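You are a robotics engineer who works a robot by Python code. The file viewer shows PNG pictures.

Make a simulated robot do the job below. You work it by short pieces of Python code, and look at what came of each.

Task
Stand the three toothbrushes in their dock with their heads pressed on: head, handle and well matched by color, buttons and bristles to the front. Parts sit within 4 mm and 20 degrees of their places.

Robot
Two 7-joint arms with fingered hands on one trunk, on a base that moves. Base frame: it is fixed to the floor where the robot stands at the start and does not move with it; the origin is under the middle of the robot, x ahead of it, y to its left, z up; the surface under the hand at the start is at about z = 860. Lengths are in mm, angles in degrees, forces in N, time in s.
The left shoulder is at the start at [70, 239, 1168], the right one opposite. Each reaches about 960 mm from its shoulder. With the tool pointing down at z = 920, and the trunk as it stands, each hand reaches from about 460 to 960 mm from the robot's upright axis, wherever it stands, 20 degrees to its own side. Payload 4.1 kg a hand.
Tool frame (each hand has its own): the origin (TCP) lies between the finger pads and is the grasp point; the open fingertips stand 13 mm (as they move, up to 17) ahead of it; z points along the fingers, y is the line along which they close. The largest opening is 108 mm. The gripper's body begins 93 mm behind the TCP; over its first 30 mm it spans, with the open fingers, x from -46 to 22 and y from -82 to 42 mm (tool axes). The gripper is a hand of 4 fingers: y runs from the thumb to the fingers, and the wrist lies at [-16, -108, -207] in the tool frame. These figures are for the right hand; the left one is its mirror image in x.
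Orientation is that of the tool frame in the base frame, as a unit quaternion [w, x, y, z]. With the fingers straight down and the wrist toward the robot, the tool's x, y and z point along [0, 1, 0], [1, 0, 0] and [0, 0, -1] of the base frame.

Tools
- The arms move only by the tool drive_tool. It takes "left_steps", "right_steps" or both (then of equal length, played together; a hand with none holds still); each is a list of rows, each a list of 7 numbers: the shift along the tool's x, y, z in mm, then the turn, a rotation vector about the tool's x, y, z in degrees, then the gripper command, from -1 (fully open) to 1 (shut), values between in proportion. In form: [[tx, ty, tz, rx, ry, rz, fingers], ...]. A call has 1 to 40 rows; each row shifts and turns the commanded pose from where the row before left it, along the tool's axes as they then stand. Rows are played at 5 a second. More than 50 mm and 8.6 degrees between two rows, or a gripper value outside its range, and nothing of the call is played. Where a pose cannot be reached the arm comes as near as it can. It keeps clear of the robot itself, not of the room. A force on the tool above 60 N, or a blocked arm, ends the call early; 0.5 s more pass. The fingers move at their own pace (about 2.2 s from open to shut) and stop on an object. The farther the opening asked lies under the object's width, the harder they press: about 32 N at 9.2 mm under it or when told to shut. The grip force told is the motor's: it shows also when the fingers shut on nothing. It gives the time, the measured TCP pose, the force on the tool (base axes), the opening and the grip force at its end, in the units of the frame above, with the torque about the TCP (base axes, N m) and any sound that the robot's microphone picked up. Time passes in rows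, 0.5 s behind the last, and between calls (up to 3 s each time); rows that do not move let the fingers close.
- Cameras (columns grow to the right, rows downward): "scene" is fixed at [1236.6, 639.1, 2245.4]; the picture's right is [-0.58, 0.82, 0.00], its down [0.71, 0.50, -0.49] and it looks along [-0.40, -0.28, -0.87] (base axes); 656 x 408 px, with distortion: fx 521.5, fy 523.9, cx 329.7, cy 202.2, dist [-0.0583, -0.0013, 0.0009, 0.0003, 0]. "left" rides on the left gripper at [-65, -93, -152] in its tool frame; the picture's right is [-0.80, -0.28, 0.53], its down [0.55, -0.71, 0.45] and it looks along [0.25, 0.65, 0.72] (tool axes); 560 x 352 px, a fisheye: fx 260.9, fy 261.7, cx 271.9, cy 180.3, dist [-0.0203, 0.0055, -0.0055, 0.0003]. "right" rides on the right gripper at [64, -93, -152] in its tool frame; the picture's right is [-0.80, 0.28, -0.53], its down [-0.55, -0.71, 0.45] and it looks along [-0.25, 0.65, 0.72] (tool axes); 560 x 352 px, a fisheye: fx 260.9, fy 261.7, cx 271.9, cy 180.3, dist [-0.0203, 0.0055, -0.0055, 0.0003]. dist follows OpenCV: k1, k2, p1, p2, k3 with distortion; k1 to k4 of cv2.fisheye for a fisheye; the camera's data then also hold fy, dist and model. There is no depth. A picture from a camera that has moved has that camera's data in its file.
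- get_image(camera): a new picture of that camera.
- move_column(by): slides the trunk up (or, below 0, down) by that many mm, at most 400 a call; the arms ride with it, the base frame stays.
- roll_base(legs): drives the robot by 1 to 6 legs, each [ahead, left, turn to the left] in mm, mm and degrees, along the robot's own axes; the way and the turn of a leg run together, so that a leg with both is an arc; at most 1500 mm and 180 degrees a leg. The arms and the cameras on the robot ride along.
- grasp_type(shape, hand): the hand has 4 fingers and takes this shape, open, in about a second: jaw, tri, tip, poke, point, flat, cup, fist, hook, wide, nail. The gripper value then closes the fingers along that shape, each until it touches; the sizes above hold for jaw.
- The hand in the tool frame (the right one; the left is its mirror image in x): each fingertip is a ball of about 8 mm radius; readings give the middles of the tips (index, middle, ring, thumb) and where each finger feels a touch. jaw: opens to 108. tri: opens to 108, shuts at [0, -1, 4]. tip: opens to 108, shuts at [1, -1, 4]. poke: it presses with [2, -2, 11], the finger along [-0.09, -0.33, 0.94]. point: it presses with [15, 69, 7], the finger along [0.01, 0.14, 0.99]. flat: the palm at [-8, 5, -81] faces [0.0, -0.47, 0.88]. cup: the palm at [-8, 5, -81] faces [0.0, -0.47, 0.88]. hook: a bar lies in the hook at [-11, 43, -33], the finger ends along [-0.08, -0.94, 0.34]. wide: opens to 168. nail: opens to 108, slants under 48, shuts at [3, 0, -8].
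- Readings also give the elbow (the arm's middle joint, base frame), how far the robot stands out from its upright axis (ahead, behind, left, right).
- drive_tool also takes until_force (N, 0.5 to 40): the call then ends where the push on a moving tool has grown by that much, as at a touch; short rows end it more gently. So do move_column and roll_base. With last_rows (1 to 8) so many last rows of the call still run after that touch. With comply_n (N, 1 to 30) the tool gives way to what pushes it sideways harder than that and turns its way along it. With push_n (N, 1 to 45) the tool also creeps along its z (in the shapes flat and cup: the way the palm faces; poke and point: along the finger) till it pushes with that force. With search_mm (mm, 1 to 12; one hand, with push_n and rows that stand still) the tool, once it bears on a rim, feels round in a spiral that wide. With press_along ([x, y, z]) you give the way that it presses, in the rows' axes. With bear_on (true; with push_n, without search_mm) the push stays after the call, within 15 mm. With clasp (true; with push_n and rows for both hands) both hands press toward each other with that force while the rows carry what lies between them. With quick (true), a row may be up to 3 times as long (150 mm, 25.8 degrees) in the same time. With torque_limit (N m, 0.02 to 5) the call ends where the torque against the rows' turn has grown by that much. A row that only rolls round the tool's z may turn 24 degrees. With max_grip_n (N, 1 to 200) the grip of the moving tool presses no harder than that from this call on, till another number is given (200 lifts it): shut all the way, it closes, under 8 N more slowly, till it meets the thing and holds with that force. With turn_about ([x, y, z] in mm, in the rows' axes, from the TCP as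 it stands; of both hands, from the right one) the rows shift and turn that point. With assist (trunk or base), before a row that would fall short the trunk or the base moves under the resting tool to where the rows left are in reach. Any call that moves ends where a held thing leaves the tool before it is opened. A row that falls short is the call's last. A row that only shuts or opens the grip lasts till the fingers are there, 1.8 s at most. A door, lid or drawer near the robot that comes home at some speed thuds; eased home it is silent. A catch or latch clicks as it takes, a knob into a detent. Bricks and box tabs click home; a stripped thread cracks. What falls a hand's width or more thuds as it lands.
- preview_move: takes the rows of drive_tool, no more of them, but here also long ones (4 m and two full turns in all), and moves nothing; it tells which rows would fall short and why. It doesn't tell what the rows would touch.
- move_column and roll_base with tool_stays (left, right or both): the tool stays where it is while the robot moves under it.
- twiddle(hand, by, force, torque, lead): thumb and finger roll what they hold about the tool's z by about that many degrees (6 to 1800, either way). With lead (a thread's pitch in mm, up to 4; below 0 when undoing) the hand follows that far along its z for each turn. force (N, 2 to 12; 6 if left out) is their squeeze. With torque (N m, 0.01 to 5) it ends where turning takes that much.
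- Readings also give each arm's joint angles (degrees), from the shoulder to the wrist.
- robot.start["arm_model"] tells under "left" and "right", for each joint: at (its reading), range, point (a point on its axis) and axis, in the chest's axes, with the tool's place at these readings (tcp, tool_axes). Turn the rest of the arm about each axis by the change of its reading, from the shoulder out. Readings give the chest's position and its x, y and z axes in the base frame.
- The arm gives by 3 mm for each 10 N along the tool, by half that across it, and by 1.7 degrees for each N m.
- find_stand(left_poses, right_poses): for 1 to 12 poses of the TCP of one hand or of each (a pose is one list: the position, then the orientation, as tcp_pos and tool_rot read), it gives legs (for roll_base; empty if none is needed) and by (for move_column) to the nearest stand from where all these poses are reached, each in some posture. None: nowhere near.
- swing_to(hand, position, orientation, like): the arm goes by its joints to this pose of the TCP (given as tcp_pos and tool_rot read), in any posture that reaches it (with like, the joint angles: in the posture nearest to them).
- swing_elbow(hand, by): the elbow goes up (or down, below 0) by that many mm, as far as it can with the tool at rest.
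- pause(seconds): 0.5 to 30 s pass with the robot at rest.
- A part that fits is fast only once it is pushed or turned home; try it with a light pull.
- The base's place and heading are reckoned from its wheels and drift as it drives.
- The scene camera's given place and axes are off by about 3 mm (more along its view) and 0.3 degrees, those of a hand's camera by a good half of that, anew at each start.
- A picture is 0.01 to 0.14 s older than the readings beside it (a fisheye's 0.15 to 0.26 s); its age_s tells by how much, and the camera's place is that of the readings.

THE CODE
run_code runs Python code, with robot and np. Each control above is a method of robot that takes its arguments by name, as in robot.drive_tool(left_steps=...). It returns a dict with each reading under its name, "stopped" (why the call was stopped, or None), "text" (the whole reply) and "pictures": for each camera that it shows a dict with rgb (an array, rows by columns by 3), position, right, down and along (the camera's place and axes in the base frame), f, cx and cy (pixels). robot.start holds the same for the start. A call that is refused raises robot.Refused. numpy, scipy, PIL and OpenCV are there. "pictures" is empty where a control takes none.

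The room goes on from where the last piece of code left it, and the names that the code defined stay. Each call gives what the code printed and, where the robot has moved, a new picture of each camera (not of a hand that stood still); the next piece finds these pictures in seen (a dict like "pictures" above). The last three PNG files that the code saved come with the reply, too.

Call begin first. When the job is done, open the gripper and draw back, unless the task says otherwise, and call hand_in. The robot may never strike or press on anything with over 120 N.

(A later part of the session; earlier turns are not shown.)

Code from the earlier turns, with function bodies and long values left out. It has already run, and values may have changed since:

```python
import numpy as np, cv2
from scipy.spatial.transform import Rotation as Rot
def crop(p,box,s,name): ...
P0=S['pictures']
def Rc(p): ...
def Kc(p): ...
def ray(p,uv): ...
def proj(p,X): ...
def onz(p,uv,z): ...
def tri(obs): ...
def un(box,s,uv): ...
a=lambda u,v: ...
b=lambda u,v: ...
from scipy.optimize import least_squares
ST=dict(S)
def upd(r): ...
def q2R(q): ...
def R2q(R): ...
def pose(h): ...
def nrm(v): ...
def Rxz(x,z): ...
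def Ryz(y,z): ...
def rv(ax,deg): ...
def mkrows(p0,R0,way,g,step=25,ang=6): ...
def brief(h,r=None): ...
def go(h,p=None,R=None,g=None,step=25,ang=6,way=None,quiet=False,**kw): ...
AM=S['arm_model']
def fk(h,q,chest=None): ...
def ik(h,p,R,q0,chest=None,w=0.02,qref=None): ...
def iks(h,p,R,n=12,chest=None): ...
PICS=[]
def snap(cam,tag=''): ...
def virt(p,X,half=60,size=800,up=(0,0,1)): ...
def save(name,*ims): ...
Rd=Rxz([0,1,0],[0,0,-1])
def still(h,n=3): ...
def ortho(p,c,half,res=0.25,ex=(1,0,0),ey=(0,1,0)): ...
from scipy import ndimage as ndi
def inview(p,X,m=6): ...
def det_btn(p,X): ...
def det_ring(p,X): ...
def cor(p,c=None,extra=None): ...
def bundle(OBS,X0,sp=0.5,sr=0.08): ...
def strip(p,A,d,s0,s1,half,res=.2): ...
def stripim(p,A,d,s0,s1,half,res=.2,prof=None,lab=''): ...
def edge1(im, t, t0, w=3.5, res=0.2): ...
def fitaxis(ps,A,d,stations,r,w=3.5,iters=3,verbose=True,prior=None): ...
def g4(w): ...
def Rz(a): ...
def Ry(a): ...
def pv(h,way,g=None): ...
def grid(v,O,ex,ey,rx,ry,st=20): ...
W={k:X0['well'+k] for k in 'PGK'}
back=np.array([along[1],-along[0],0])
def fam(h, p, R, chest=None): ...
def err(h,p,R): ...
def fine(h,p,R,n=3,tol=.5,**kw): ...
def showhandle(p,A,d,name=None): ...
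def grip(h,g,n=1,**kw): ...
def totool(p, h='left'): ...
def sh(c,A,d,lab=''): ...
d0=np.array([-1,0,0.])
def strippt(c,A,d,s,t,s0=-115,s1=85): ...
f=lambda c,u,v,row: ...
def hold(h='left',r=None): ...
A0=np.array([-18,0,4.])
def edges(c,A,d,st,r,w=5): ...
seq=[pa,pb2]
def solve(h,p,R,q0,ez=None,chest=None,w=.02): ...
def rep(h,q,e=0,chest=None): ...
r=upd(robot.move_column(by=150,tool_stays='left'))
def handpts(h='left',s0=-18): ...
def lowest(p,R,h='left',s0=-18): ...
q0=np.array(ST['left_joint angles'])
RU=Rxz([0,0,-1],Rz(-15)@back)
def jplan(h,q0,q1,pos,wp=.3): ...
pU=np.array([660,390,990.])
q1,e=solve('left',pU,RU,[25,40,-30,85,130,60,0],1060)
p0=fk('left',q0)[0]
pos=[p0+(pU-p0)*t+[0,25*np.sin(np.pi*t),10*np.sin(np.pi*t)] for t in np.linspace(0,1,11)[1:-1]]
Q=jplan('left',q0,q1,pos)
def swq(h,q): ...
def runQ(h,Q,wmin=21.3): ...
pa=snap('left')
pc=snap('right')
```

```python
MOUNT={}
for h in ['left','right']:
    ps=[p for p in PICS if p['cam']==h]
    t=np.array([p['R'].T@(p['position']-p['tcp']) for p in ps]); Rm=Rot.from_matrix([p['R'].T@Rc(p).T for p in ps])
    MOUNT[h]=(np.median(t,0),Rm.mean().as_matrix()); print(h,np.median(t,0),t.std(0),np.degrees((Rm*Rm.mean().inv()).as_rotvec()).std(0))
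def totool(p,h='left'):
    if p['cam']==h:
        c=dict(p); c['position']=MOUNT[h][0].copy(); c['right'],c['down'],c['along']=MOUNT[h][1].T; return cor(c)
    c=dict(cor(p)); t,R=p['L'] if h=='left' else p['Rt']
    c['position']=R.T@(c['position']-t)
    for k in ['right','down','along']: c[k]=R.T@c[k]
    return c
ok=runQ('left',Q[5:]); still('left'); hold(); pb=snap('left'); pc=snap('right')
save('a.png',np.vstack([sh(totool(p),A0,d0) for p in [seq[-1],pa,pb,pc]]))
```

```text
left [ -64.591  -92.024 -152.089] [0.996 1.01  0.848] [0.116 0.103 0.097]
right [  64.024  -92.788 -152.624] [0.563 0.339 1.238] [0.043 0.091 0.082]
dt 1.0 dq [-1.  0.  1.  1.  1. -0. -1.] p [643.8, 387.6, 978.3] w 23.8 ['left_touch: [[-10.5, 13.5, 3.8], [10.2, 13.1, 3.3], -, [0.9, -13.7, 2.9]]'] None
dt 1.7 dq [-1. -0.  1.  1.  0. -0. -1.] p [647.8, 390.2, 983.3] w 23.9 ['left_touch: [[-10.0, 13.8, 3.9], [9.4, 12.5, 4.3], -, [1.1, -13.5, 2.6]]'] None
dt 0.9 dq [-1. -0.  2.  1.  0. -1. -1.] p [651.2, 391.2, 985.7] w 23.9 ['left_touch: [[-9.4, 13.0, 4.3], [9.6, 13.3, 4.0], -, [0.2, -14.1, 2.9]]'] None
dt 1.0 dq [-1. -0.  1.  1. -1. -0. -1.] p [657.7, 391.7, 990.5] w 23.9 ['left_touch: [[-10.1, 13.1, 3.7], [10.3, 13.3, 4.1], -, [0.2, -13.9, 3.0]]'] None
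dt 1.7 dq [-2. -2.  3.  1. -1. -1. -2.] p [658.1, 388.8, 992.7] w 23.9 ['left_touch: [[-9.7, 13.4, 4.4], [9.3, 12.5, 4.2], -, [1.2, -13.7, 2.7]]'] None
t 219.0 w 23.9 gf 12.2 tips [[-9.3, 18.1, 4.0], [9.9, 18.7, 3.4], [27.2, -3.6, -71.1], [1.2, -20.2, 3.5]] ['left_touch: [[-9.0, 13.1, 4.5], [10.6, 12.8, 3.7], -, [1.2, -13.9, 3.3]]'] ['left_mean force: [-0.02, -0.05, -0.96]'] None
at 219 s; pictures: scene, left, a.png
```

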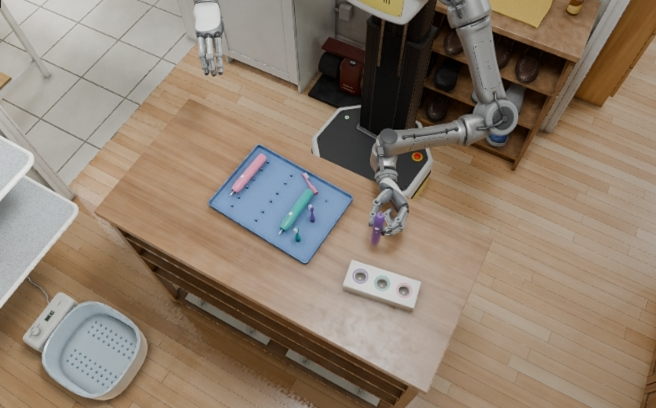

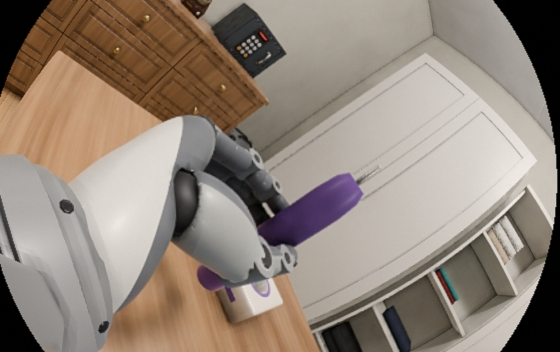

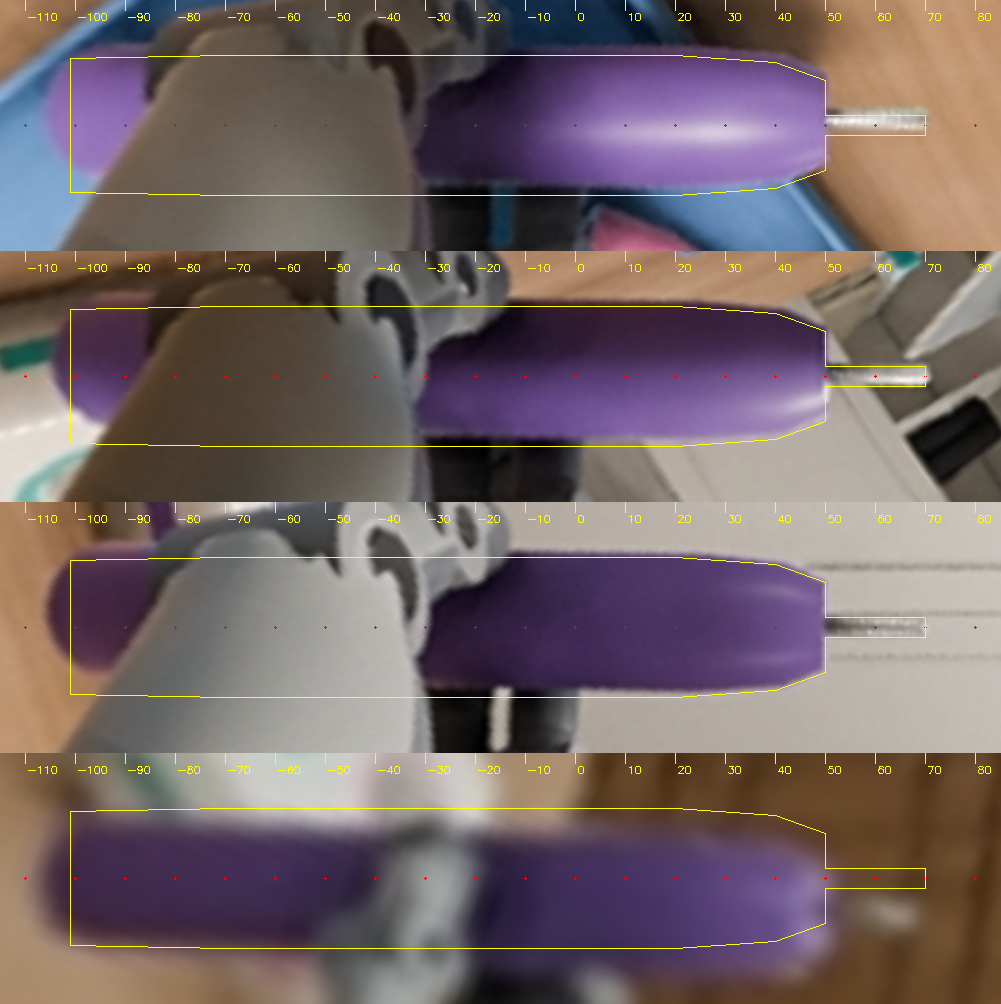

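```python
r=robot.get_image(camera='left'); print([k for k in r if k!='pictures'])
def tcpcam(p):
    R=Rc(p).T@MOUNT[p['cam']][1].T; U_,_,Vt=np.linalg.svd(R); R=U_@Vt; return p['position']-R@MOUNT[p['cam']][0],R
print(tcpcam(r['pictures']['left'])[0],tcpcam(pb)[0],pose('left')[0])
for p in PICS:
    if p['cam']=='left': print((tcpcam(p)[0]-p['tcp']).round(1),end=' ')
def viewplan(h,cpos,target,px=(190,150),zmin=990,n=8,avoid=[],seed=0):
    lo,hi=np.array(AM[h]['range']).T; rng=np.random.default_rng(seed); out=[]
    c0=dict(P0[h]); c0['position']=MOUNT[h][0]; c0['right'],c0['down'],c0['along']=MOUNT[h][1].T; dv=ray(c0,px)
    sx=1 if h=='left' else -1
    HP=np.array([[0,70,4],[0,-65,4],[sx*40,65,0],[sx*16,-108,-207],[-sx*65,-93,-152]],float); HR=np.array([15,15,15,60,30])
    qc=np.array(ST[h+'_joint angles'])
    def f(q):
        p,R,P=fk(h,q); c=p+R@MOUNT[h][0]; X=p+HP@R.T
        r=[.15*(c-cpos),100*(R@dv-nrm(np.array(target)-c)),np.minimum(0,X[:,2]-HR-zmin),[min(0,P[3,2]-1000)*.3],.03*(q-qc),np.minimum(0,np.minimum(q-lo,hi-q)-15)]
        for a,rad in avoid: r.append(np.minimum(0,np.linalg.norm(X-a,axis=1)-HR-rad))
        return np.concatenate(r)
    for i in range(n):
        q0=np.clip(qc+(rng.normal(0,40,7) if i else 0),lo+5,hi-5)
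        s=least_squares(f,q0,bounds=(lo+2,hi-2),max_nfev=40); out.append((s.cost,s.x))
    out.sort(key=lambda a:a[0])
    for cst,q in out[:3]:
        p,R,P=fk(h,q); print(round(cst),q.round(),'tcp',p.round(),'cam',(p+R@MOUNT[h][0]).round(),'wr',P[5].round(),'elb',P[3].round(),'z',R[:,2].round(2))
    return out[0][1]
print(); print(ST['right_joint angles'])
qv=viewplan('right',[720,100,1060],[760,420,950],avoid=[(np.array([620,320,1050]),70),(np.array([565,300,980]),80),(np.array([769,410,1000]),90)])
```

```text
['stopped', 'text', 'taken']
Traceback (most recent call last):
  File "code31", line 5, in <module>
    print(tcpcam(r['pictures']['left'])[0],tcpcam(pb)[0],pose('left')[0])
          ~~~~~~^^^^^^^^^^^^^^^^^^^^^^^
  File "code31", line 4, in tcpcam
    R=Rc(p).T@MOUNT[p['cam']][1].T; U_,_,Vt=np.linalg.svd(R); R=U_@Vt; return p['position']-R@MOUNT[p['cam']][0],R
                    ~^^^^^^^
KeyError: 'cam'
at 219 s; pictures: none, as the robot has not moved
```

```python
print(r['text'],r['taken'])
for p in PICS:
    if p['cam']=='left': print((tcpcam(p)[0]-p['tcp']).round(1),end=' ')
def viewplan(h,cpos,target,px=(190,150),zmin=990,n=8,avoid=[],seed=0):
    lo,hi=np.array(AM[h]['range']).T; rng=np.random.default_rng(seed); out=[]
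    c0=dict(P0[h]); c0['position']=MOUNT[h][0]; c0['right'],c0['down'],c0['along']=MOUNT[h][1].T; dv=ray(c0,px)
    sx=1 if h=='left' else -1
    HP=np.array([[0,70,4],[0,-65,4],[sx*40,65,0],[sx*16,-108,-207],[-sx*65,-93,-152]],float); HR=np.array([15,15,15,60,30])
    qc=np.array(ST[h+'_joint angles'])
    def f(q):
        p,R,P=fk(h,q); c=p+R@MOUNT[h][0]; X=p+HP@R.T
        r=[.15*(c-cpos),100*(R@dv-nrm(np.array(target)-c)),np.minimum(0,X[:,2]-HR-zmin),[min(0,P[3,2]-1000)*.3],.03*(q-qc),np.minimum(0,np.minimum(q-lo,hi-q)-15)]
        for a,rad in avoid: r.append(np.minimum(0,np.linalg.norm(X-a,axis=1)-HR-rad))
        return np.concatenate(r)
    for i in range(n):
        q0=np.clip(qc+(rng.normal(0,40,7) if i else 0),lo+5,hi-5)
        s=least_squares(f,q0,bounds=(lo+2,hi-2),max_nfev=40); out.append((s.cost,s.x))
    out.sort(key=lambda a:a[0])
    for cst,q in out[:3]:
        p,R,P=fk(h,q); print(round(cst),q.round(),'tcp',p.round(),'cam',(p+R@MOUNT[h][0]).round(),'wr',P[5].round(),'elb',P[3].round(),'z',R[:,2].round(2))
    return out[0][1]
print(); print(ST['right_joint angles'])
qv=viewplan('right',[720,100,1060],[760,420,950],avoid=[(np.array([620,320,1050]),70),(np.array([565,300,980]),80),(np.array([769,410,1000]),90)])
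```

```text
taken 
[-0.4 -0.5 -1.5] [-0.7  0.2  0.9] [-2.   1.  -2.1] [-2.2 -0.4  0.2] [-0.2  0.3  0.5] [-1.2 -0.4  0.1] [-0.7  0.5 -0.1] [-2.   2.  -1.4] [ 0.2  0.2 -0.9] [ 0.2  0.2 -0.9] [ 0.5 -0.9 -1.2] [-1.5  0.2  1.1] [ 0.2  0.2 -0.5] [-3.  -0.6  1. ] [ 0.8  0.2 -0.1] [ 0.9  0.1 -0.1] [ 0.8  0.2 -0.1] [ 0.9  0.2 -0.1] [ 0.8  0.1 -0.1] [-1.2 -1.4 -0.8] [-0.5 -1.2 -2.1] 
[62.7, 84.6, -58.5, 116.5, -95.3, 30.9, -167.4]
19 [  91.   -4. -113.   17. -149.  -42. -157.] tcp [ 786.  262. 1065.] cam [ 700.   93. 1067.] wr [ 713.   60. 1158.] elb [ 439.  -81. 1290.] z [ 0.67  0.55 -0.49]
19 [  91.   -4. -113.   17. -149.  -42. -157.] tcp [ 786.  262. 1065.] cam [ 700.   93. 1067.] wr [ 713.   60. 1158.] elb [ 439.  -81. 1290.] z [ 0.67  0.55 -0.49]
19 [  91.   -4. -113.   17. -149.  -42. -157.] tcp [ 786.  262. 1065.] cam [ 700.   93. 1067.] wr [ 713.   60. 1158.] elb [ 439.  -81. 1290.] z [ 0.67  0.55 -0.49]
at 219 s; pictures: none, as the robot has not moved
```

```python
qv=viewplan('right',[660,70,1090],[760,420,950],avoid=[(np.array([620,320,1050]),70),(np.array([565,300,980]),80),(np.array([769,410,1000]),90)],zmin=1010,n=4)
qc=np.array(ST['right_joint angles'])
for t in np.linspace(0,1,6):
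    p,R,P=fk('right',qc+(qv-qc)*t); print(p.round(),round(lowest(p,R,'right')))
swq('right',qv); still('right')
pc=snap('right'); pb=snap('left')
save('a.png',virt(cor(pc),[690,380,950],170,1100))
```

```text
9 [  94.   12. -105.   48. -149.  -21. -157.] tcp [ 767.  223. 1075.] cam [ 657.   69. 1090.] wr [ 678.   33. 1179.] elb [ 470. -168. 1347.] z [ 0.67  0.45 -0.58]
9 [  94.   12. -105.   48. -149.  -21. -157.] tcp [ 767.  223. 1075.] cam [ 657.   69. 1090.] wr [ 678.   33. 1179.] elb [ 470. -168. 1347.] z [ 0.67  0.45 -0.58]
44 [ 65.  27. -85.  82. -15.  10. -72.] tcp [ 642.  206. 1091.] cam [ 665.   18. 1106.] wr [ 578.  -15. 1137.] elb [ 439. -315. 1194.] z [0.39 0.88 0.27]
[ 575. -200. 1193.] 1165
[ 670. -139. 1168.] 1141
[ 737.  -57. 1137.] 1110
[ 773.   37. 1108.] 1069
[ 781.  134. 1086.] 1029
[ 767.  223. 1075.] 1001
dt 3.6 dq [ 0.  2.  0.  3.  2.  1. -2.] p [766.7, 221.5, 1075.4] w 107.9 [] None
at 224 s; pictures: scene, right, a.png
```

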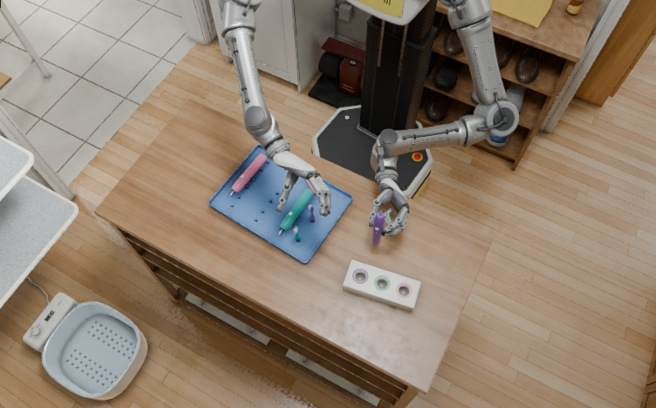

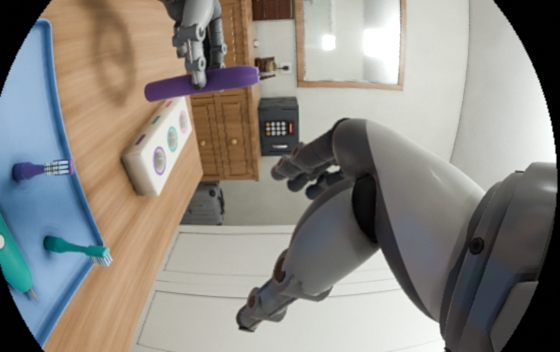

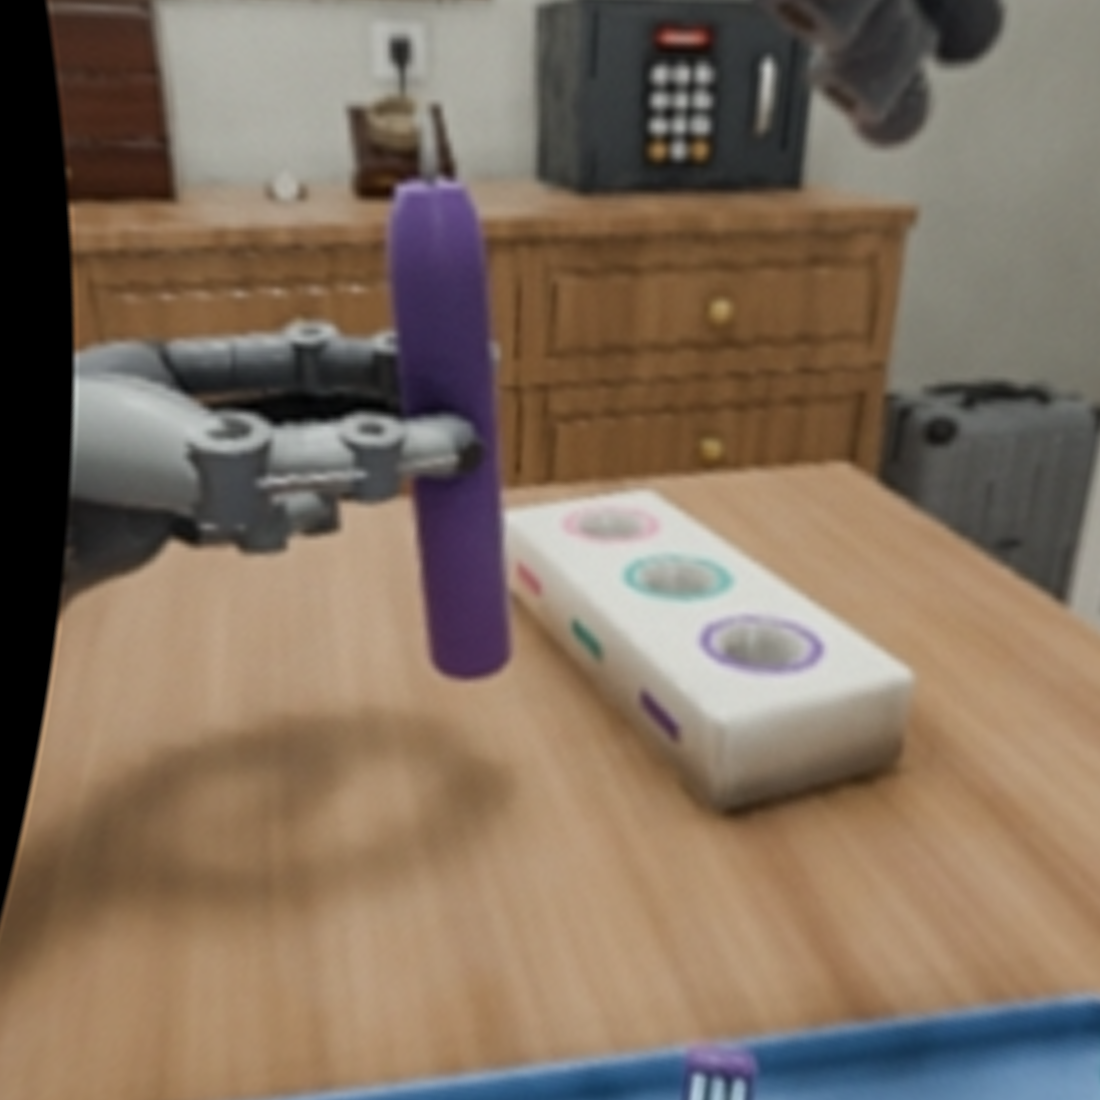

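```python
def rH(s): return float(np.interp(s,[-101,-70,20,35,42,50],[13.5,14,14.2,13.2,12.2,9]))
def fit2(obs,A,d,rf=rH,w=5,iters=4,verbose=True,win=2.5):
    A=np.array(A,float); d=nrm(d)
    for it in range(iters):
        u=nrm(np.cross(d,[.3,.5,.8])); v=np.cross(d,u); M=[];y=[];Wd=[]; ww=w if it<2 else min(w,2.5)
        for p,sts in obs:
            im,s,t,n=strip(p,A,d,min(sts)-4,max(sts)+4,max(map(rf,sts))+w+3)
            for st in sts:
                col=im[:,np.abs(s-st)<win].mean(1); a,b=edge1(col,t,-rf(st),ww),edge1(col,t,rf(st),ww)
                M.append([n@u,n@v,st*(n@u),st*(n@v)]); y.append((a+b)/2); Wd.append(b-a-2*rf(st))
        M=np.array(M);y=np.array(y)
        x=least_squares(lambda x:np.r_[M@x-y,.01*x[:2],.3*x[2:]],np.zeros(4),loss='soft_l1',f_scale=.2).x
        A=A+x[0]*u+x[1]*v; d=nrm(d+x[2]*u+x[3]*v)
    if verbose: print('A',A.round(1),'d',d.round(3),'res',(M@x-y).round(1),'dw',np.round(Wd,1))
    return A,d
def ringerr(p):
    o={}
    for k in 'PGK':
        d_=det_ring(cor(p),W[k])
        if d_ is not None: o[k]=((onz(cor(p),d_[0],W[k][2])-W[k])[:2].round(1).tolist(),round(float(d_[1]),1))
    return o
t,R=tcpcam(pb)
A,d=fit2([(cor(pb),[-98,-94,0,10,20,30]),(cor(pc),[-90,-80,-70,-60,-50,10,20,30])],t+R@np.array([-18,-1,2]),R@[-1,0,-.04])
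print('in tool',R.T@(A-t),R.T@d); print(ringerr(pc),ringerr(pb))
save('a.png',np.vstack([sh(cor(p),A,d) for p in [pb,pc]]))
```

```text
A [ 660.3  386.1 1009.6] d [-0.046 -0.002  0.999] res [-0.1  0.2 -0.3 -0.1  0.   0.2 -0.   0.4 -0.1 -0.1 -0.   0.2 -0.  -0.1] dw [-2.1 -2.2 -2.  -2.2 -2.2 -1.6 -2.6 -2.1 -3.1 -3.4 -3.4 -1.6 -0.9  1. ]
in tool [-18.047  -2.639   3.184] [-0.999 -0.004 -0.047]
{'P': ([-0.7, -3.4], 19.2), 'G': ([-1.1, -4.2], 19.0), 'K': ([-1.2, -3.8], 18.7)} {'P': ([5.7, -1.2], 18.5), 'G': ([1.6, 2.8], 20.8), 'K': ([2.1, 0.1], 21.4)}
at 224 s; pictures: a.png
```

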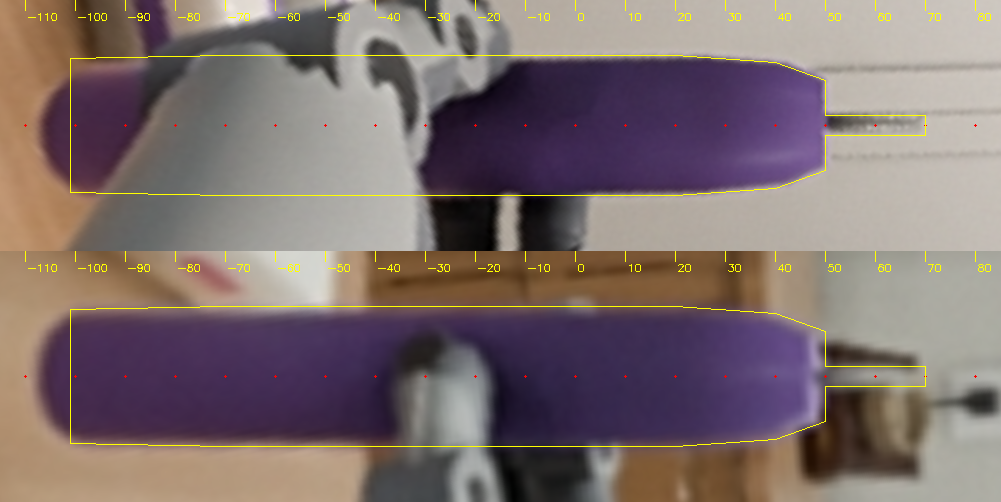

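```python
def cpose(h):
    p=snap(h); t,R=tcpcam(p); ST[h+'_tcp_pos']=t.tolist(); ST[h+'_tool_rot']=R2q(R); p['tcp'],p['R']=t,R; p['L' if h=='left' else 'Rt']=(t,R); return p
def align(a,b):
    a=nrm(a);b=nrm(b);c=np.cross(a,b); s=np.linalg.norm(c)
    return np.eye(3) if s<1e-9 else Rot.from_rotvec(c/s*np.arctan2(s,a@b)).as_matrix()
At,dt=R.T@(A-t),R.T@d
def target(At,dt,R,bottom,s=-101):
    Rn=align(R@dt,[0,0,1])@R; return np.array(bottom)-Rn@(At+s*dt),Rn
pt,Rt=target(At,dt,R,W['P']+[0,0,14]); print(pt)
cpose('left'); p,R_=pose('left')
go('left',way=[(p+[0,0,12],R_),(pt+[0,0,6],Rt),(pt,Rt)],step=10); still('left'); hold()
pb=cpose('left'); pc=cpose('right'); print(err('left',pt,Rt))
t,R=pose('left')
A,d=fit2([(cor(pb),[-98,-94,0,10,20,30]),(cor(pc),[-90,-80,-70,-60,-50,10,20,30])],t+R@At,R@dt)
print('bottom-well',A-101*d-W['P'],'in tool',R.T@(A-t),R.T@d); print(ringerr(pc))
def circ(v,c,r,col=(255,255,0),n=(0,0,1)):
    u=nrm(np.cross(n,[1,.2,.1])); w=np.cross(nrm(n),u); a=np.linspace(0,2*np.pi,40)
    cv2.polylines(v['rgb'],[proj(v,np.array(c)+r*(np.cos(a)[:,None]*u+np.sin(a)[:,None]*w)).round().astype(np.int32)],False,col,1)
vs=[virt(cor(p),W['P']+[0,0,15],45,650) for p in (pb,pc)]
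for v in vs: circ(v,W['P'],21.5); circ(v,A-101*d,13,(255,0,0))
save('a.png',*vs)
```

```text
[765.436 413.089 995.414]
left t 227.9 stop None p [767.4, 412.4, 997.1] F [-0.6, 0.3, -1.0] T [-0.02, 0.01, 0.01] w 23.0 gf 12.2 q [26.5, 40.1, -32.6, 89.9, 140.3, 70.4, -3.9]
   > left_touch: [[-9.6, 12.8, 3.9], [8.6, 13.4, 3.6], -, [0.5, -14.0, 2.8]]
t 229.0 w 23.0 gf 12.2 tips [[-10.6, 19.2, 3.7], [9.4, 19.7, 4.9], [27.2, -3.6, -71.1], [1.2, -20.2, 3.5]] ['left_touch: [[-9.8, 13.4, 4.0], [9.0, 12.9, 4.1], -, [0.9, -13.7, 3.2]]'] ['left_mean force: [0.03, 0.12, -0.83]'] None
(array([-1. ,  3. ,  0.1]), array([0.04, 0.3 , 0.03]))
A [ 768.9  407.  1013.2] d [ 0.009 -0.001  1.   ] res [ 0.1 -0.  -0.2 -0.   0.   0.1  0.   0.1 -0.   0.1 -0.4 -0.  -0.1  0.1] dw [ 1.5 -3.  -2.3 -2.5 -2.4 -1.8 -3.2 -3.4 -3.1 -3.3 -2.8 -0.7  0.   0.5]
bottom-well [-1.461 -3.502 13.88 ] in tool [-17.975  -3.173   1.718] [-0.999 -0.006 -0.033]
{'P': ([-0.4, -2.4], 19.0), 'G': ([-0.7, -4.9], 19.5), 'K': ([-1.4, -4.2], 18.6)}
at 229 s; pictures: scene, left, a.png
```

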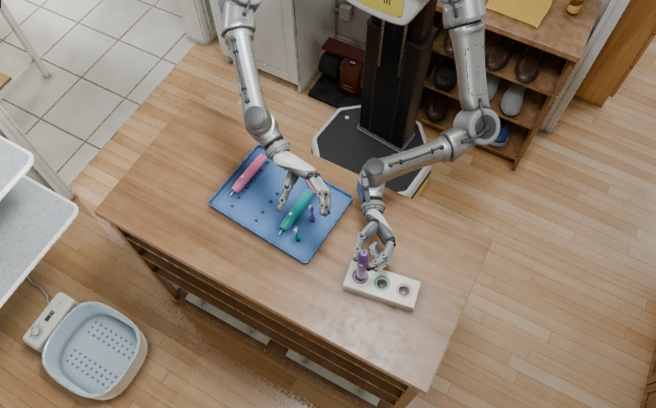

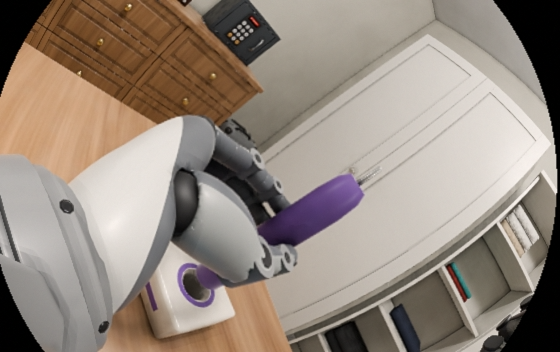

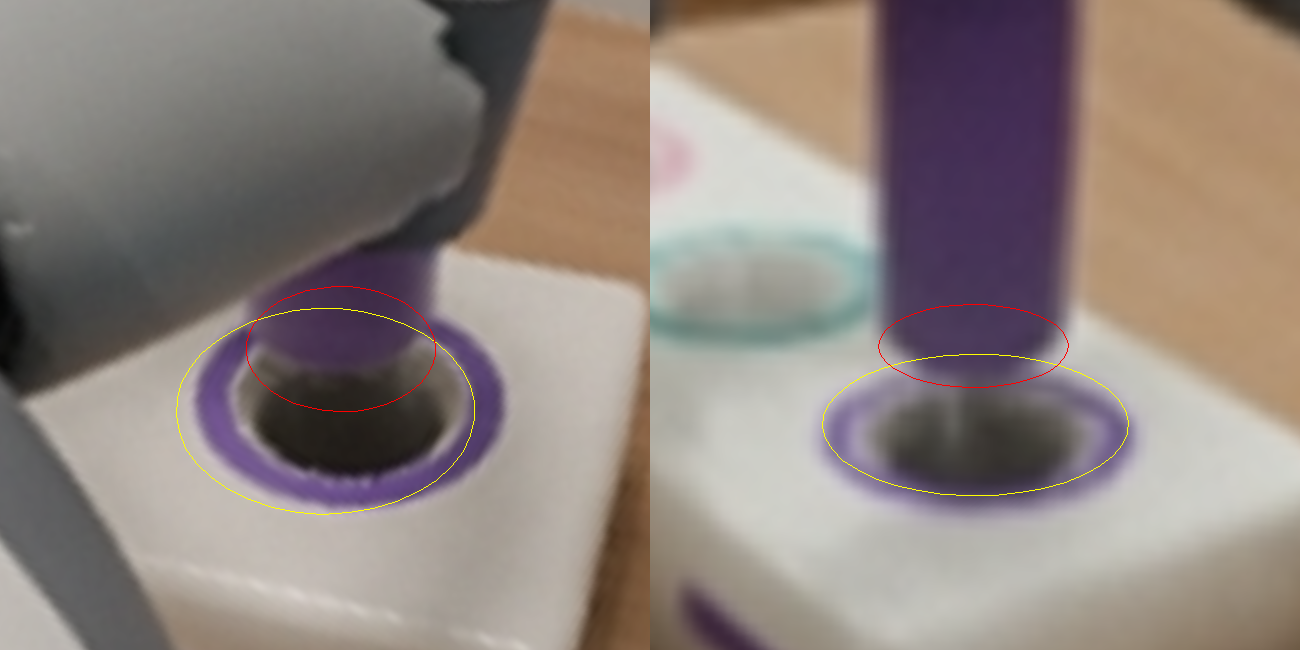

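```python
def rel(h,dp,dR=None,step=2,**kw):
    p,R=pose(h); return go(h,p+np.array(dp,float),R if dR is None else dR@R,step=step,**kw)
rel('left',[-.4,-1.2,0],quiet=True); still('left',1)
r=rel('left',[0,0,-30],step=2,until_force=3); hold()
pb=cpose('left'); pc=cpose('right'); print(pose('left')[0])
save('a.png',*[virt(cor(p),W['P']+[0,0,30],70,650) for p in (pb,pc)])
```

```text
left t 233.2 stop None p [766.1, 411.8, 966.3] F [0.6, 0.2, -1.9] T [0.0, 0.03, 0.03] w 22.6 gf 12.3 q [26.4, 38.1, -34.4, 85.5, 137.3, 69.0, 0.1]
   > left_touch: [[-9.6, 13.2, 3.9], [9.7, 12.4, 4.2], -, [1.1, -13.7, 2.6]]
t 233.2 w 22.6 gf 12.3 tips [[-10.6, 19.2, 3.7], [9.4, 19.7, 4.9], [27.2, -3.6, -71.1], [1.2, -20.2, 3.5]] ['left_touch: [[-9.6, 13.2, 3.9], [9.7, 12.4, 4.2], -, [1.1, -13.7, 2.6]]'] [] None
[765.283 409.978 966.138]
at 233 s; pictures: scene, left, a.png
```

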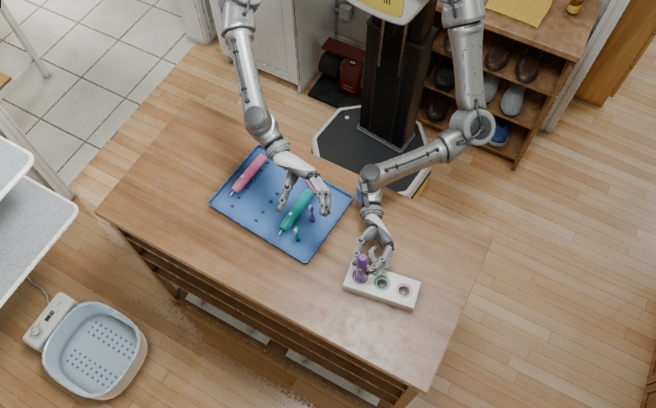

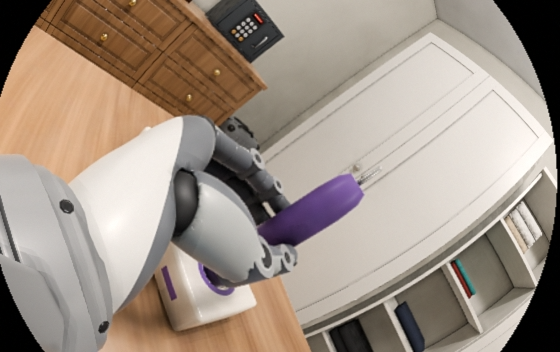

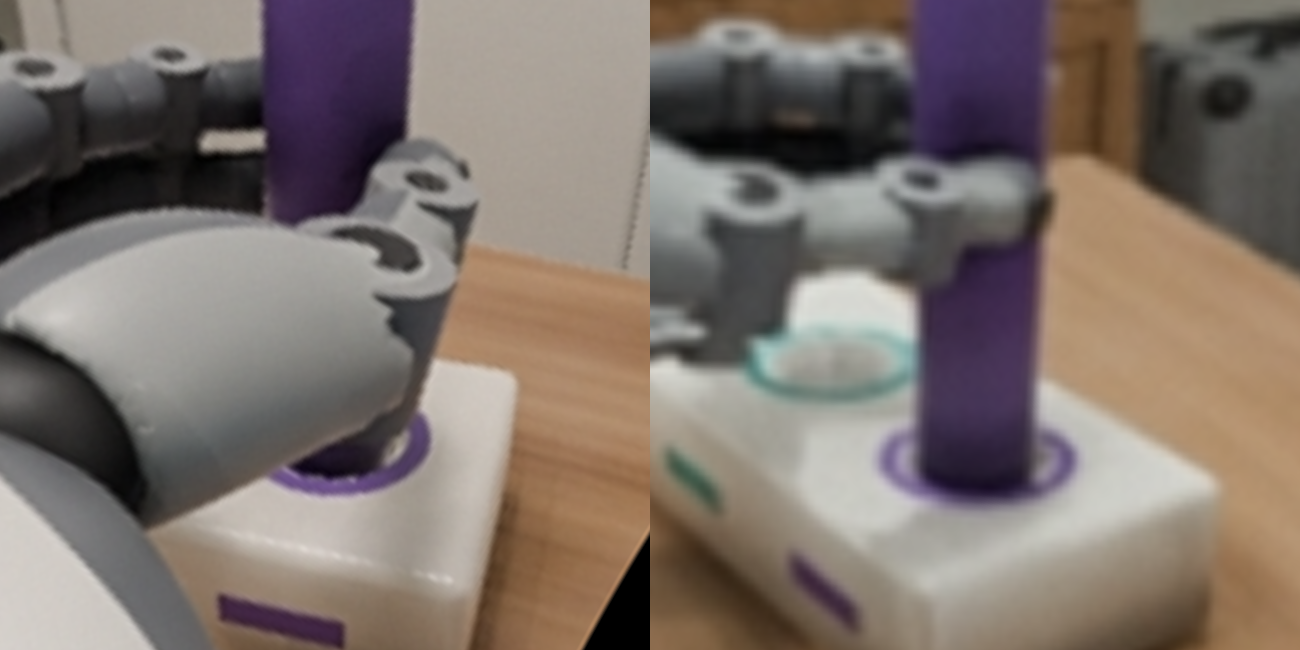

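```python
r=rel('left',[0,0,-20],step=1,until_force=2.5); hold(r=upd(robot.pause(seconds=1)))
pb=cpose('left'); pc=cpose('right'); print(pose('left')[0]); s2=snap('scene')
save('a.png',virt(cor(pc),W['P']+[-40,-20,50],130,700),virt(cor(s2),W['P']+[-120,-40,50],200,700))
```

```text
left t 236.5 stop stopped in row 14 (left hand): the force on the tool changed by as much as was asked; the commanded pose now lies on the row's line, as far along as the tool got p [765.8, 412.1, 954.9] F [-0.3, 0.2, -1.0] T [0.03, -0.03, 0.01] w 23.4 gf 12.0 q [26.1, 37.3, -34.5, 84.0, 136.1, 68.3, 1.2]
   > left_touch: [[-10.5, 12.7, 4.6], [10.2, 12.9, 4.1], -, [0.7, -13.4, 2.7]]
t 237.5 w 23.4 gf 11.6 tips [[-10.6, 19.2, 3.7], [9.4, 18.2, 3.9], [27.2, -3.6, -71.1], [1.2, -20.2, 3.5]] ['left_touch: [[-10.2, 13.6, 4.1], [9.5, 12.4, 3.5], -, [0.5, -13.9, 2.8]]'] ['left_mean force: [-0.15, -0.52, -0.3]'] None
[765.332 411.411 955.949]
at 237 s; pictures: scene, left, a.png
```

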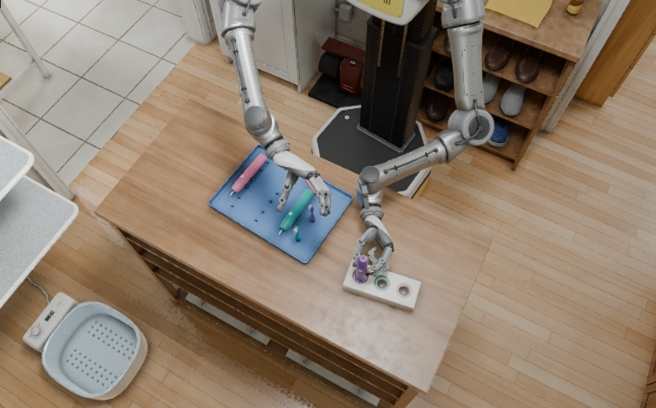

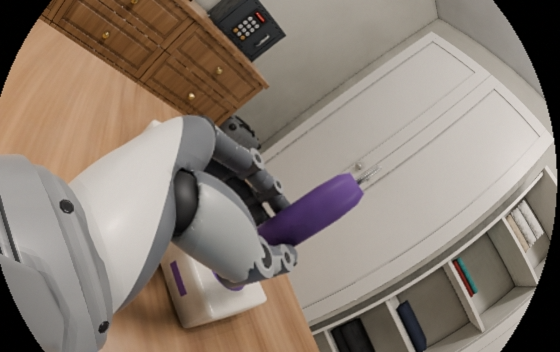

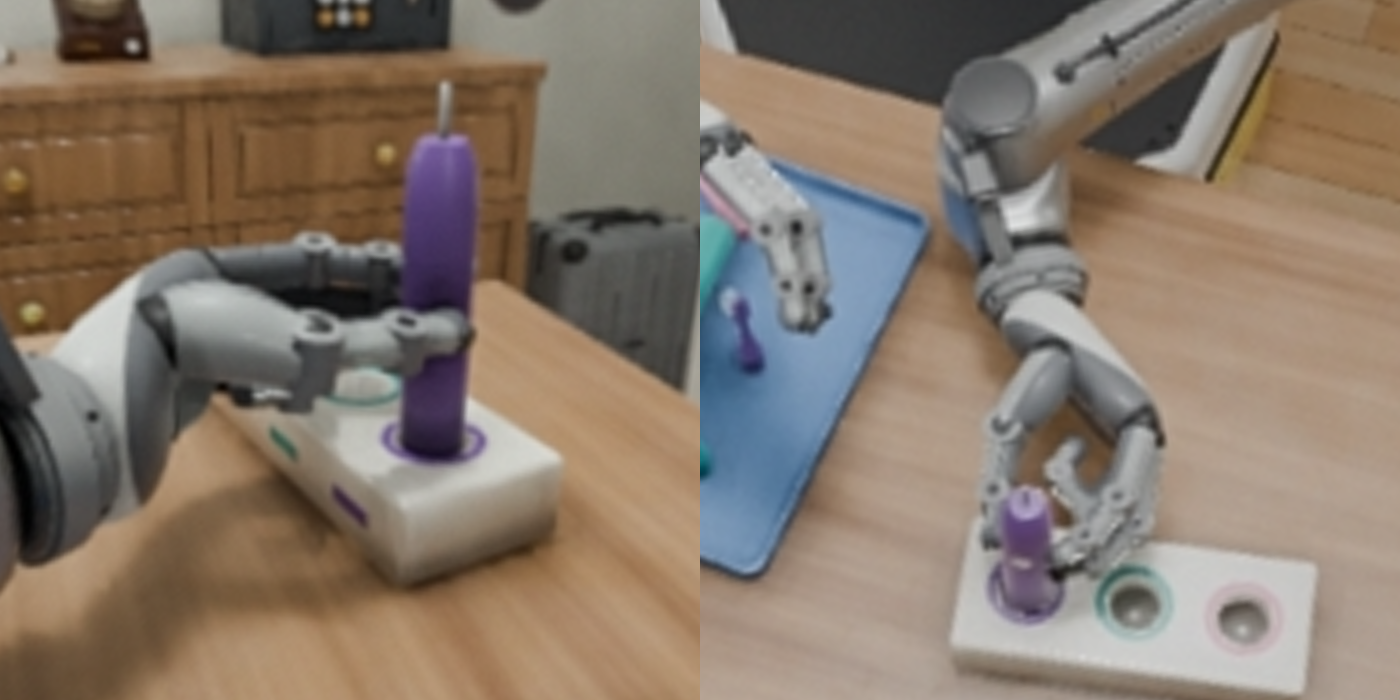

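```python
r=rel('left',[0,0,-4],step=.5,until_force=4); hold(r=upd(robot.pause(seconds=1))); brief('left')
cpose('left'); print(pose('left')[0])
```

```text
left t 239.1 stop stopped in row 6 (left hand): the force on the tool changed by as much as was asked; the commanded pose now lies on the row's line, as far along as the tool got p [766.2, 412.2, 954.6] F [0.4, -0.7, 2.6] T [-0.02, 0.0, 0.02] w 23.5 gf 12.4 q [26.1, 37.1, -34.4, 83.7, 136.0, 68.1, 1.3]
   > left_touch: [[-10.2, 12.6, 3.2], [9.8, 14.0, 3.4], -, [1.3, -13.5, 3.1]]
t 240.1 w 23.5 gf 12.6 tips [[-10.6, 19.2, 3.7], [9.4, 18.2, 3.9], [27.2, -3.6, -71.1], [1.2, -20.2, 3.5]] ['left_touch: [[-10.4, 12.7, 4.2], [9.6, 12.7, 4.5], -, [1.0, -13.8, 2.7]]'] ['left_mean force: [-0.07, -0.22, 2.46]'] None
left t 240.1 stop None p [766.0, 412.2, 954.5] F [-0.5, -0.3, 3.6] T [-0.01, 0.0, -0.01] w 23.5 gf 12.6 q [26.1, 37.1, -34.4, 83.7, 136.0, 68.1, 1.3]
   > left_mean force: [-0.07, -0.22, 2.46]
   > left_touch: [[-10.4, 12.7, 4.2], [9.6, 12.7, 4.5], -, [1.0, -13.8, 2.7]]
   > right_mean force: [-0.12, -0.14, 0.32]
[765.35  410.364 955.784]
at 240 s; pictures: scene
```

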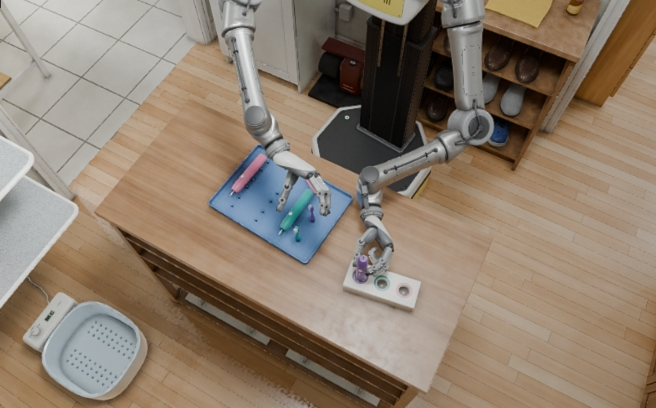

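```python
rel('left',[0,0,.7],quiet=True)
grip('left',g4(48),3)
p,R=pose('left')
go('left',way=[(p+[0,0,15],R),(p+[0,0,30]-70*R[:,2],R)],step=8); still('left')
pb=cpose('left'); pc=cpose('right')
A,d=fit2([(cor(pb),[-20,-10,0,10,20,30]),(cor(pc),[-60,-50,-30,-10,10,20,30])],W['P']+[0,0,75],[0,0,1])
save('a.png',np.vstack([sh(cor(p),A,d) for p in [pb,pc]]))
```

```text
left t 242.3 stop None p [766.0, 411.0, 954.8] F [-0.4, -0.6, -0.1] T [0.01, -0.01, 0.0] w 48.4 gf 0.0 q [26.1, 37.1, -34.4, 83.8, 136.0, 68.2, 1.2]
   > left_mean force: [-0.03, 0.13, 0.23]
   > right_mean force: [0.1, 0.05, -0.04]
[[-9.6, 30.7, 3.6], [10.8, 32.9, 4.6], [27.2, -7.2, -59.6], [3.5, -32.3, 3.5]]
left t 245.1 stop None p [694.9, 409.0, 989.4] F [0.1, 0.4, -1.1] T [0.01, -0.03, -0.03] w 48.5 gf 0.0 q [18.0, 43.5, -32.8, 102.7, 138.7, 76.0, -4.0]
A [768.5 408.1 973.3] d [-0.004  0.009  1.   ] res [ 0.7 -0.2 -0.1 -0.1  0.1  0.1 -0.1  0.1  0.1 -0.3  0.1  0.1 -0.1] dw [-0.4 -2.6 -2.5 -2.4 -2.4 -1.9 -3.4 -3.2 -3.1 -1.7  0.2  0.5  1. ]
at 246 s; pictures: scene, left, a.png
```

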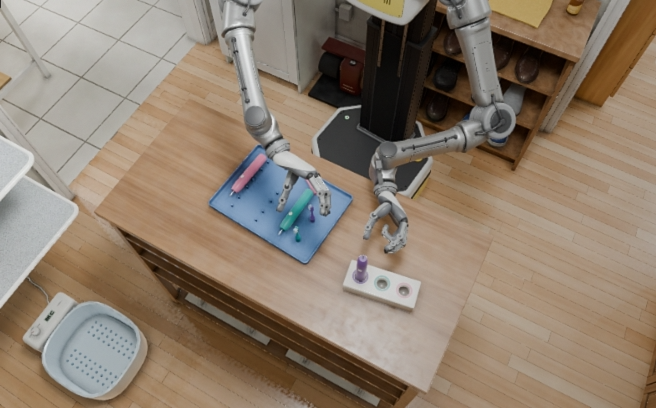

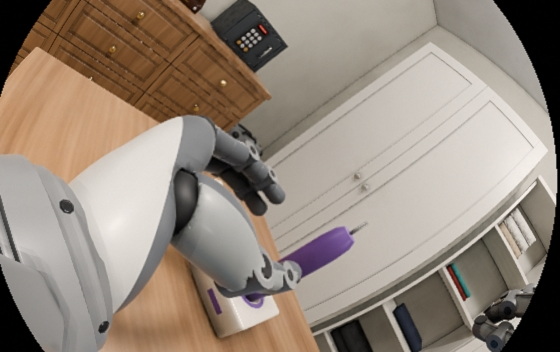

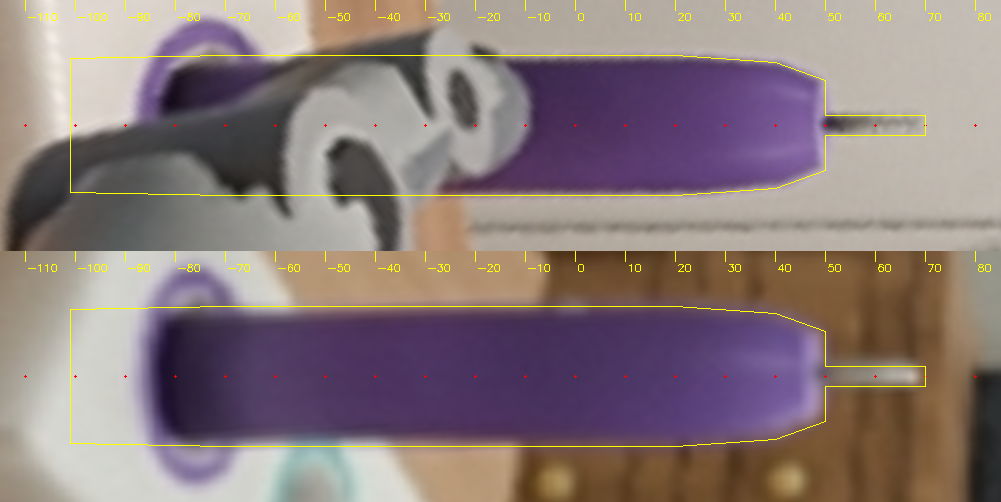

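```python
def btn_az(c,A,d,hint=None,show=False):
    # unwrap the cylinder surface seen by camera c, find the white button; returns azimuth (deg) and s
    d=nrm(d); e1=nrm(np.array([1,0,0])-d*d[0]); e2=np.cross(d,e1); v=c['position']-A; a0=np.degrees(np.arctan2(v@e2,v@e1))
    az=a0+np.arange(-80,80.1,1); s=np.arange(-14,14.1,.25)
    N=np.cos(np.radians(az))[:,None]*e1+np.sin(np.radians(az))[:,None]*e2
    Q=A+s[:,None,None]*d+14.7*N[None]
    m=proj(c,Q.reshape(-1,3)).reshape(len(s),len(az),2).astype(np.float32)
    im=cv2.remap(np.asarray(c['rgb']).astype(np.float32),m[...,0],m[...,1],cv2.INTER_CUBIC)
    sc=ndi.gaussian_filter(im.min(2)/(im.max(2)+20)*np.sqrt(im.min(2).clip(0)),3); sc-=np.median(sc)
    if hint is not None: sc=sc*(np.abs((az-hint+180)%360-180)<40)[None]
    lab,n=ndi.label(sc>.55*sc.max()); M=lab==lab[np.unravel_index(sc.argmax(),sc.shape)]
    ii,jj=np.nonzero(M); return round(az[jj].mean()%360,1),round(s[ii].mean(),1),'cam az',round(a0%360),'span',int(np.ptp(jj)),np.clip(im[::-1],0,255).astype(np.uint8)
HA={'P':np.array([*W['P'][:2],972.5])}
s3=snap('scene'); o=btn_az(cor(s3),HA['P'],[0,0,1]); print(o[:-1])
grip('right',g4(6))
rel('left',[-20,20,110],step=20)
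q0=np.array(ST['left_joint angles']); Rt0=Rz(15)@Rd; ph=np.array([*W['P'][:2],1110.])
q1,e=solve('left',ph,Rt0,[50,55,-25,80,55,-85,30],1230); rep('left',q1,e)
p0=fk('left',q0)[0]
Q=jplan('left',q0,q1,[p0+(ph-p0)*t+[-30,40,40] for t in (.25,.5,.75)])
save('a.png',cv2.resize(o[-1],None,fx=4,fy=4))
```

```text
(np.float64(96.0), np.float64(-0.6), 'cam az', 26, 'span', 22)
right t 248.3 stop None p [768.0, 221.7, 1074.6] F [-0.1, -0.1, 0.0] T [0.0, 0.0, 0.03] w 6.7 gf 0.0 q [94.7, 14.0, -104.4, 51.0, -147.4, -20.0, -159.5]
   > left_mean force: [-0.07, -0.01, -0.01]
   > right_mean force: [-0.03, 0.01, -0.09]
[[8.0, 8.0, 3.6], [-10.0, 8.7, 3.6], [-27.3, 10.2, -0.2], [0.7, -7.0, 1.2]]
left t 250.0 stop None p [676.8, 429.3, 1098.9] F [0.3, -0.4, 0.2] T [0.0, 0.01, 0.01] w 48.5 gf 0.1 q [18.3, 53.0, -25.2, 117.5, 151.3, 82.0, -13.8]
   [ 51.  56. -38.  88.  45. -77.  49.] e 0.0 m 38.0 elb [ 347.  503. 1230.] wr [ 661.  398. 1317.]
[ 693.  458. 1147.] x [ 0.2   0.45 -0.87] z [ 0.9  -0.45 -0.02] low 1026 [ 13.  69. -27. 109. 125.  43.   2.] elb [ 160.  588. 1185.]
[ 707.  449. 1145.] x [ 0.24  0.73 -0.64] z [ 0.58 -0.63 -0.51] low 1075 [ 19.  77. -28. 101.  99.   4.  18.] elb [ 171.  604. 1246.]
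[ 737.  452. 1132.] x [ 0.07  0.93 -0.37] z [ 0.29 -0.38 -0.88] low 1082 [ 34.  73. -30.  95.  72. -36.  34.] elb [ 236.  583. 1252.]
[ 770.  411. 1110.] x [-0.26  0.97  0.  ] z [-0. -0. -1.] low 1082 [ 51.  56. -38.  88.  45. -77.  49.] elb [ 347.  503. 1230.]
at 250 s; pictures: scene, right, left, a.png
```

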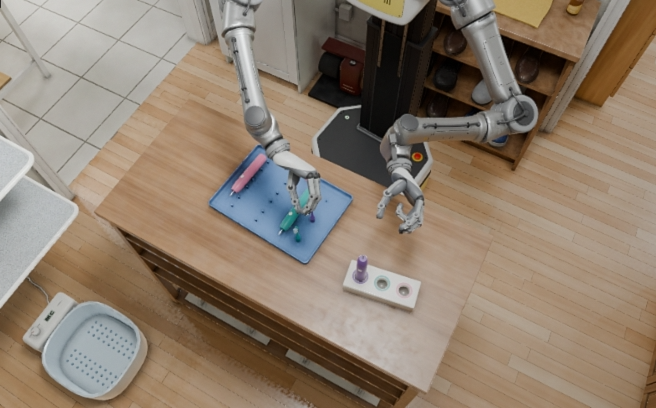

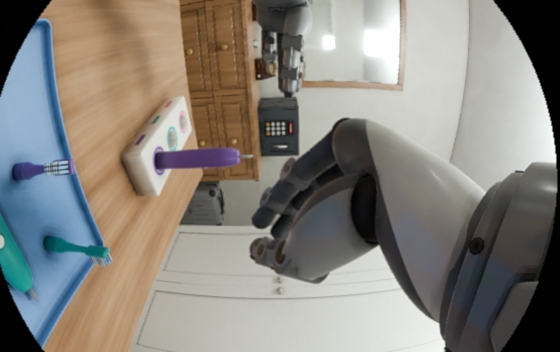

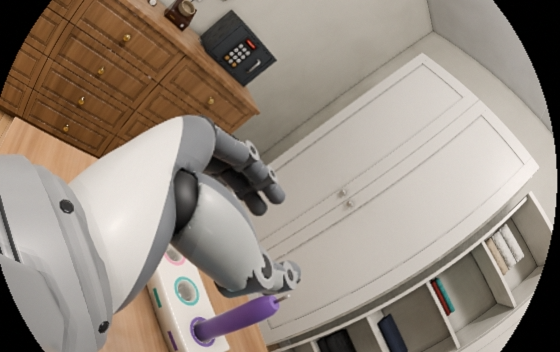

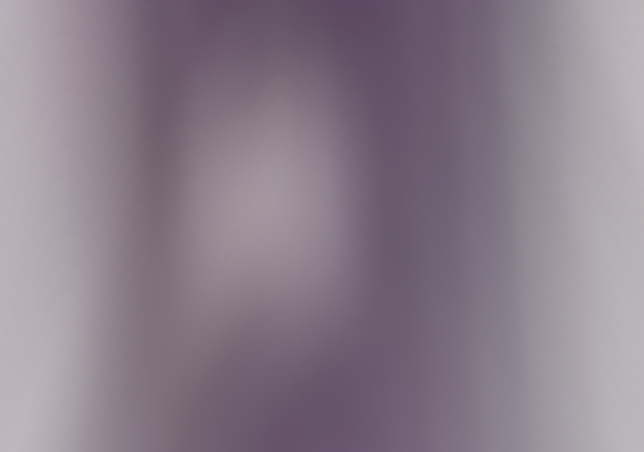

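```python
for q in Q: swq('left',q)
cpose('left'); go('left',[*W['P'][:2],1062],Rt0,step=10,g=g4(50)); still('left')
pb=cpose('left'); pc=cpose('right')
t,R=pose('left'); print(t)
vs=[virt(cor(p),W['P']+[0,0,110],90,650) for p in (pb,pc)]
for v in vs: circ(v,W['P'],21.5); circ(v,W['P']+[0,0,124],9,(255,0,0)); circ(v,t,2,(0,255,0))
save('a.png',*vs)
```

```text
dt 1.3 dq [ 3.  4. -6.  1.  1.  5.  3.] p [692.2, 459.5, 1146.2] w 48.5 [] None
dt 2.0 dq [ 1.  2. -2.  1.  2.  2. -1.] p [706.8, 451.0, 1145.0] w 48.5 [] None
dt 2.0 dq [-1.  0.  1.  1. -1. -0.  1.] p [737.5, 453.9, 1131.2] w 48.5 [] None
dt 1.6 dq [-1. -0.  2.  1. -1. -1. -0.] p [770.1, 412.0, 1108.8] w 48.5 [] None
left t 258.9 stop None p [769.6, 411.5, 1063.7] F [0.1, -0.1, 0.4] T [0.01, -0.01, -0.02] w 49.9 gf 0.1 q [47.2, 53.6, -37.7, 87.6, 40.9, -74.3, 49.5]
[ 769.676  410.025 1063.066]
at 260 s; pictures: scene, left, a.png
```

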